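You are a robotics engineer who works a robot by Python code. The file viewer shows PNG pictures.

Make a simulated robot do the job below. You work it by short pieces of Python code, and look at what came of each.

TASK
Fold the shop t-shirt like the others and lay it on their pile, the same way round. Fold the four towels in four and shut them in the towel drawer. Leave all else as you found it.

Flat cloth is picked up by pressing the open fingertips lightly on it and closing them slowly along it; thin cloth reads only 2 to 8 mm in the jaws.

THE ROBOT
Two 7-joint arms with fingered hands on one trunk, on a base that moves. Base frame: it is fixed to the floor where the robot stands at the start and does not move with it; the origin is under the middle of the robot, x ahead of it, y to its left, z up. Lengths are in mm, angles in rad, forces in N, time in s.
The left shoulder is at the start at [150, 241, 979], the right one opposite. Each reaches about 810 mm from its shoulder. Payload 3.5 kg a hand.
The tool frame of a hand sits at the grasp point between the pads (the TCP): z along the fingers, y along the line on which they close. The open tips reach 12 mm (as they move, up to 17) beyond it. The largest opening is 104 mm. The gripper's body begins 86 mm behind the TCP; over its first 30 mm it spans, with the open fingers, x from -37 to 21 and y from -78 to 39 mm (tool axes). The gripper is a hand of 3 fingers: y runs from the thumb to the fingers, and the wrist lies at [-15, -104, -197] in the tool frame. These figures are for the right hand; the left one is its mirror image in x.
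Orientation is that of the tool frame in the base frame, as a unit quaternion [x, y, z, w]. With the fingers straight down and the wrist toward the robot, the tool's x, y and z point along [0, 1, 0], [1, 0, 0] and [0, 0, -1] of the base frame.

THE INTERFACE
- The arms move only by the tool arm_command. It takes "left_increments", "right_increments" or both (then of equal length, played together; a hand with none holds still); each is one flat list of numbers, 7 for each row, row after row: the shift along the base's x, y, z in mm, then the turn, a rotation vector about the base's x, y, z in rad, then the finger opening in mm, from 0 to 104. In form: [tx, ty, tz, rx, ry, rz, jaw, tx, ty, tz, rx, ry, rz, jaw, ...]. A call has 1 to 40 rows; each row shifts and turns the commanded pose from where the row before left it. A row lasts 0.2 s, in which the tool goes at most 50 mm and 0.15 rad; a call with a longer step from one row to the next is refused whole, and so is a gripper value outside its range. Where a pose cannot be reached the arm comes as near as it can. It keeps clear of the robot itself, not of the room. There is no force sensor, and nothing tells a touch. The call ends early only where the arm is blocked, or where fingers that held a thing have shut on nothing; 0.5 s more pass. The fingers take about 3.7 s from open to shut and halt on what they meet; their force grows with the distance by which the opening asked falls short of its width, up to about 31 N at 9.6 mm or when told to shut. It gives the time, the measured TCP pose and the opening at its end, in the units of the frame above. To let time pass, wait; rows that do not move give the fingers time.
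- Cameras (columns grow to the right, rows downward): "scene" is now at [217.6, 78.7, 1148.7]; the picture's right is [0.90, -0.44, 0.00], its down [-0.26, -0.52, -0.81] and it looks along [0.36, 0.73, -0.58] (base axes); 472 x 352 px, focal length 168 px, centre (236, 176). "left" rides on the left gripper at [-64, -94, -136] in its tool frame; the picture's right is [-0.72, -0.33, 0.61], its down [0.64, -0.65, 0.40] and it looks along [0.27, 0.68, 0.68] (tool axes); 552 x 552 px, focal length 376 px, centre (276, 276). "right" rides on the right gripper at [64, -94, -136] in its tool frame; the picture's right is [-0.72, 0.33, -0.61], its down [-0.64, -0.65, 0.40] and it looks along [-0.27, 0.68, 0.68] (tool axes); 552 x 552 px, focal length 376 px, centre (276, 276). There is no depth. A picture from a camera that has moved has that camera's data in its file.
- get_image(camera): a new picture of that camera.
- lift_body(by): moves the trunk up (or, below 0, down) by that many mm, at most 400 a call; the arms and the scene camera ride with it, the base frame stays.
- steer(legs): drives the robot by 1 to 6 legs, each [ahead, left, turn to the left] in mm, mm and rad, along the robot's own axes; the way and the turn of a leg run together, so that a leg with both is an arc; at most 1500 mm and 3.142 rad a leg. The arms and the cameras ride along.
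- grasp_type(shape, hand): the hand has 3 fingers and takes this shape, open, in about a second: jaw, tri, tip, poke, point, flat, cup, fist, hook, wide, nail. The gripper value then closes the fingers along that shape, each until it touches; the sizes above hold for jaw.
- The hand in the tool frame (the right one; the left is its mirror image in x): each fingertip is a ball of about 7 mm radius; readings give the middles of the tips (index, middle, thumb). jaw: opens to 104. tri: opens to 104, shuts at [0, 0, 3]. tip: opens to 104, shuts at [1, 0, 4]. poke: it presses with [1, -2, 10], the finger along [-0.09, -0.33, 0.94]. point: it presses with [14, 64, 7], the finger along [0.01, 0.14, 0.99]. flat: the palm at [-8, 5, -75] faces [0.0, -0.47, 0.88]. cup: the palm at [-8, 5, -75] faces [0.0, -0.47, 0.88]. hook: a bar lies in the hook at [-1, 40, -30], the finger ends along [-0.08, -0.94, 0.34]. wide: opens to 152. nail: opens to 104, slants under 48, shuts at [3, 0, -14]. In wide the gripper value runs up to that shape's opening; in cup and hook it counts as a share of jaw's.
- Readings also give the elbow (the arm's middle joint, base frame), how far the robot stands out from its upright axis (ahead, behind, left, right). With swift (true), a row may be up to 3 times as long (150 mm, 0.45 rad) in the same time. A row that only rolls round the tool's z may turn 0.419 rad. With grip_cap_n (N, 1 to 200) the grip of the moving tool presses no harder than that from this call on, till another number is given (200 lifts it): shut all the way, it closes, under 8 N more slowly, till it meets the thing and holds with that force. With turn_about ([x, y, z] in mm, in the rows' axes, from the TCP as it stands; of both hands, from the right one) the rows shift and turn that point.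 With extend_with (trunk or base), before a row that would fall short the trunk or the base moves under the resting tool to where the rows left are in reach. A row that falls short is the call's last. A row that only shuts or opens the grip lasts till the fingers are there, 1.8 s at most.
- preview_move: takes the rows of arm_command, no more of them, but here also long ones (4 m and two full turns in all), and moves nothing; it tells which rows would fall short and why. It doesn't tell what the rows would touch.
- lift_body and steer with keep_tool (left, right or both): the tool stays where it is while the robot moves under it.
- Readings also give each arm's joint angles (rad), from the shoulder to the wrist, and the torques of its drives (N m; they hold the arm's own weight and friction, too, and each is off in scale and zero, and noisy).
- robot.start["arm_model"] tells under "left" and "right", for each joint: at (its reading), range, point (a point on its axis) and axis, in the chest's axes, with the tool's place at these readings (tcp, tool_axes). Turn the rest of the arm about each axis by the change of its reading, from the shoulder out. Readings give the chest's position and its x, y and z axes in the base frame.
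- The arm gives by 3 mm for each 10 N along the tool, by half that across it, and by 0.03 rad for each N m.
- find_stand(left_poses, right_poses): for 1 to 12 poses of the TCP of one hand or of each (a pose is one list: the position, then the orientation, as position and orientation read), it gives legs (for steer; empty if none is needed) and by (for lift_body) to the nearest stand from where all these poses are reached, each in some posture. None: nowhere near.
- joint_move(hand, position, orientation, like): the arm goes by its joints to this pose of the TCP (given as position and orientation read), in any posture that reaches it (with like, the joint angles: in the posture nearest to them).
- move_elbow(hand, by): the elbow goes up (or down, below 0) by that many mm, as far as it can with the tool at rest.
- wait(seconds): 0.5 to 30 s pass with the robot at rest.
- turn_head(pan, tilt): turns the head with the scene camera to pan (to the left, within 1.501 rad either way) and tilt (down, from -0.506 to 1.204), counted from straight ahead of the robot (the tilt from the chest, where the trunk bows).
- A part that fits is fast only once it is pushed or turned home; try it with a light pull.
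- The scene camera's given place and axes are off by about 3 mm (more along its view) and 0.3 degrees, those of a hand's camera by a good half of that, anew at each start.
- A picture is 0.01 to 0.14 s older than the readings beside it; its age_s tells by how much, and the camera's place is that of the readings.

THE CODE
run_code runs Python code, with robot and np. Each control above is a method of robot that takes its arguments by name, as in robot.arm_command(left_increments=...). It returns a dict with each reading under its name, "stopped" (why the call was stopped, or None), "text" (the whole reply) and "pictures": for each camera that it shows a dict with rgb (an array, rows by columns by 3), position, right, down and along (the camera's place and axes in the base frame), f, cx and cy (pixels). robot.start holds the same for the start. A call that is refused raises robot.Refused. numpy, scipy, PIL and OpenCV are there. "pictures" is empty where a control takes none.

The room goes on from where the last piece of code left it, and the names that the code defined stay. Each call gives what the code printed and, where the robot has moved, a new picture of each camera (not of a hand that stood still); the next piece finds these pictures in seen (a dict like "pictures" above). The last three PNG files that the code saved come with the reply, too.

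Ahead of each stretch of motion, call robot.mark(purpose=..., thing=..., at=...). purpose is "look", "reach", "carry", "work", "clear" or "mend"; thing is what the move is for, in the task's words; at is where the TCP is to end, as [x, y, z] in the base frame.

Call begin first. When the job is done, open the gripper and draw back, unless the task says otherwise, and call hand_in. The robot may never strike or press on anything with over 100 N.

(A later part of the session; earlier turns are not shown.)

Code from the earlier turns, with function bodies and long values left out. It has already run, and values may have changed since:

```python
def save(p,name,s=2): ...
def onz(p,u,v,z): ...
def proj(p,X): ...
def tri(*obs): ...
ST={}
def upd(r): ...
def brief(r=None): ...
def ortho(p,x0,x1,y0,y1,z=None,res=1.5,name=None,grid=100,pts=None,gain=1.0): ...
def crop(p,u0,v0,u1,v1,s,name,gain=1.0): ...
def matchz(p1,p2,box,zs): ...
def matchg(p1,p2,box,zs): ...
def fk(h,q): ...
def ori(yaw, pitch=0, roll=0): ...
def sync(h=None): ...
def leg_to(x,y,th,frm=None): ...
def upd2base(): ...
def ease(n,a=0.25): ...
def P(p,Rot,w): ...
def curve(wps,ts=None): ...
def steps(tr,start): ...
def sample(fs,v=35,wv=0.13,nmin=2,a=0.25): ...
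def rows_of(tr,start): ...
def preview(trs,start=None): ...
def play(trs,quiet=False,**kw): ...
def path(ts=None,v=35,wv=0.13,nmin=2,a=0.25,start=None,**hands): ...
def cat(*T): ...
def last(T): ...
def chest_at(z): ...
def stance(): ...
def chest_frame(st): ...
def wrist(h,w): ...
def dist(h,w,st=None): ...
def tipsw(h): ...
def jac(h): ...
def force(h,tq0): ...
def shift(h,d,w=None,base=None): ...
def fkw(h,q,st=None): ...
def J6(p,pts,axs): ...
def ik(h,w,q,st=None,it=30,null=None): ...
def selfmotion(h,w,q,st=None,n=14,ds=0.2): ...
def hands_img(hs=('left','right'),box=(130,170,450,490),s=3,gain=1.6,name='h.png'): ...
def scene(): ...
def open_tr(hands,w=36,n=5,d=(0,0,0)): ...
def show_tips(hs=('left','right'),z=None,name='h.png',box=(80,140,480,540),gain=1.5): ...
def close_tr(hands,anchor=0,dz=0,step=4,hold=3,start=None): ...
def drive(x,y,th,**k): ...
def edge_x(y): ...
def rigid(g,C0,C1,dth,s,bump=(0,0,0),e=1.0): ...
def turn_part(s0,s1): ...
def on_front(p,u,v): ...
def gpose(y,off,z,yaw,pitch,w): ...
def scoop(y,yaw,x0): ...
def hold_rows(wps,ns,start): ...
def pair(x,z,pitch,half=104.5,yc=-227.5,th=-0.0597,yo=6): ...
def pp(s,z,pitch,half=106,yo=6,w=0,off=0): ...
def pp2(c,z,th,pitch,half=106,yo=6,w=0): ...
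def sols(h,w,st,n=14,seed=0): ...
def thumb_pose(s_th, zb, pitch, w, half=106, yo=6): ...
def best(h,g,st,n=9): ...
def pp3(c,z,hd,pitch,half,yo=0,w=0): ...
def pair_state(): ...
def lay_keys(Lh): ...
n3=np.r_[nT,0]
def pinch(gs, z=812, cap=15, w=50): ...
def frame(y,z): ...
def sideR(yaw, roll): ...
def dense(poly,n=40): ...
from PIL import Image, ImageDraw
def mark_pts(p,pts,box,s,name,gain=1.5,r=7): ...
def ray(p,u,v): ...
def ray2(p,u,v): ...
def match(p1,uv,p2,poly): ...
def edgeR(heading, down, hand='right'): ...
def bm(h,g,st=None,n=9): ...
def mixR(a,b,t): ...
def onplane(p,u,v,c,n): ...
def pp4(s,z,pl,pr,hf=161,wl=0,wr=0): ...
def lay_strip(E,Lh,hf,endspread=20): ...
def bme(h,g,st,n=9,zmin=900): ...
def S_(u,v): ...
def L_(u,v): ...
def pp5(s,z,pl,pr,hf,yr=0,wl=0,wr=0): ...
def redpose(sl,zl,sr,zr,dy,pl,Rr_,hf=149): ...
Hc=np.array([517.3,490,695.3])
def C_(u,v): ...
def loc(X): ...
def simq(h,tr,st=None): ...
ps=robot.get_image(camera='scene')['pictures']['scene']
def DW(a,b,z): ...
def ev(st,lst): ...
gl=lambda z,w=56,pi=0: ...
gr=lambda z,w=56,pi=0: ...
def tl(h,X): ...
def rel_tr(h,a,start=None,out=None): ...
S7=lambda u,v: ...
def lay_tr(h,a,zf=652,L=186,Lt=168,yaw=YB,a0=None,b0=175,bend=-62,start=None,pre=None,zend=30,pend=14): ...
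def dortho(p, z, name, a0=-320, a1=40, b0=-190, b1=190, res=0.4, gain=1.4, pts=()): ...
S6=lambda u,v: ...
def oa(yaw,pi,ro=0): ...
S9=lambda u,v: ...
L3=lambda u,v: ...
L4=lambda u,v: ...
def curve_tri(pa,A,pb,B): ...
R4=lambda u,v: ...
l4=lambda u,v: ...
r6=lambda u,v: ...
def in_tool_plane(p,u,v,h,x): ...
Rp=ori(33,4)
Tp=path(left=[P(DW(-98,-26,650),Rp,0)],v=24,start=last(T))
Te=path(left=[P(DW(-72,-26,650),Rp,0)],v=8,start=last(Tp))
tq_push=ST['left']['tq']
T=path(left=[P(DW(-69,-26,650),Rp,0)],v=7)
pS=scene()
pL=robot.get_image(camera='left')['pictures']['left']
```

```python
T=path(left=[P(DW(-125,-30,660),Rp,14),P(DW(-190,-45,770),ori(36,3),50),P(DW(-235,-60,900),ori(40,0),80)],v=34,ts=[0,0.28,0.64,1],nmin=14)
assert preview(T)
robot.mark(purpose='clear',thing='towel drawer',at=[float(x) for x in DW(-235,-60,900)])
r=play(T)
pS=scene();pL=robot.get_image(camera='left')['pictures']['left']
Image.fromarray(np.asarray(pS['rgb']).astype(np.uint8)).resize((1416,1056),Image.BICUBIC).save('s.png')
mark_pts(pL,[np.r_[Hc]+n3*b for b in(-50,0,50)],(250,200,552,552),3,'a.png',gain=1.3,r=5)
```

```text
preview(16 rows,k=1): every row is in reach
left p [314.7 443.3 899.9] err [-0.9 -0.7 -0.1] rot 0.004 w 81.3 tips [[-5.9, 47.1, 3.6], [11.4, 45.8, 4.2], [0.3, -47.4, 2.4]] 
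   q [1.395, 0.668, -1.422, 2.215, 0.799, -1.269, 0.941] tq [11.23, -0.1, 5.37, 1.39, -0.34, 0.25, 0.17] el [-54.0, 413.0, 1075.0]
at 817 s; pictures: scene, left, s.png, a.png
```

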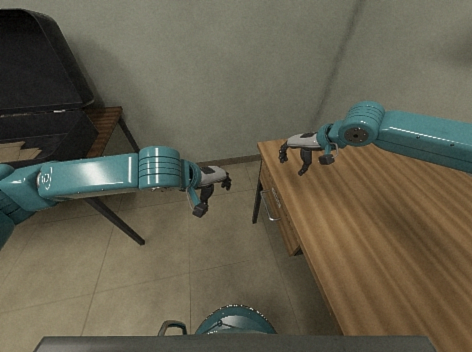

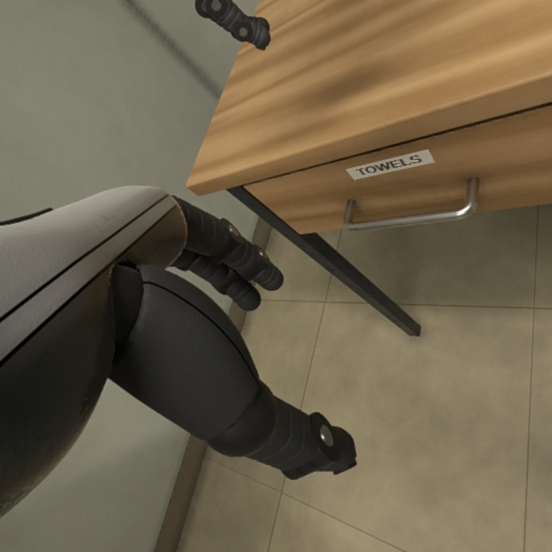

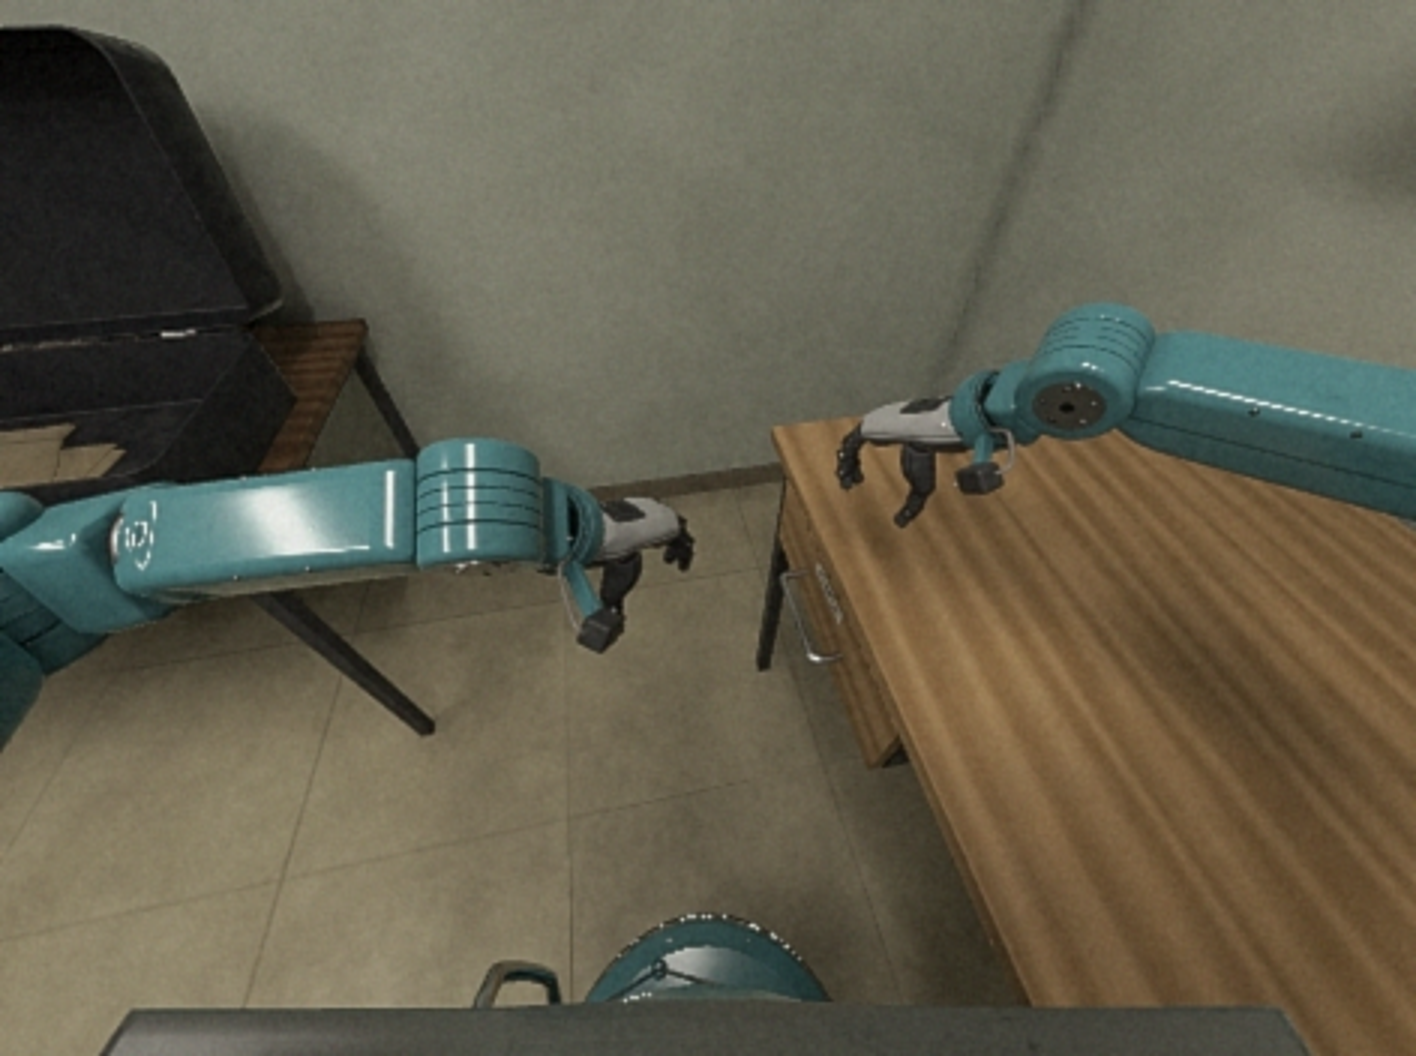

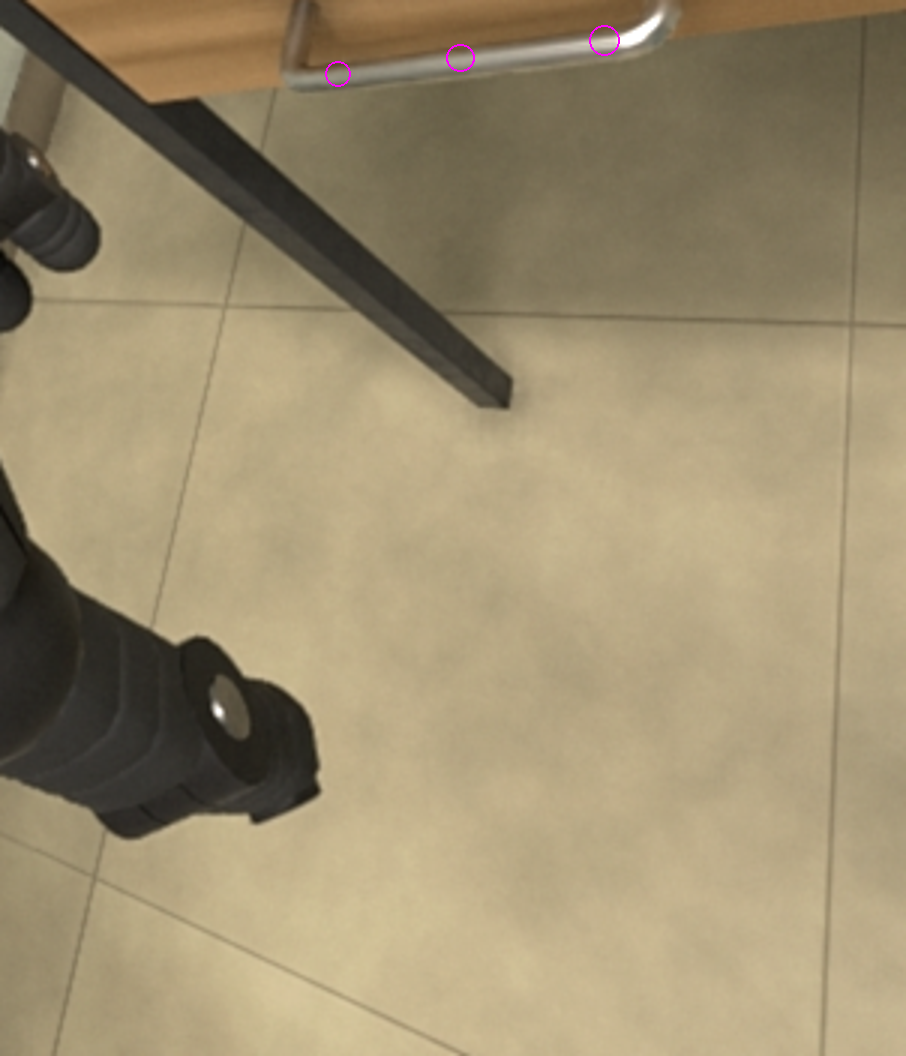

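Request:
hand_in()

```text
Handed in.
```

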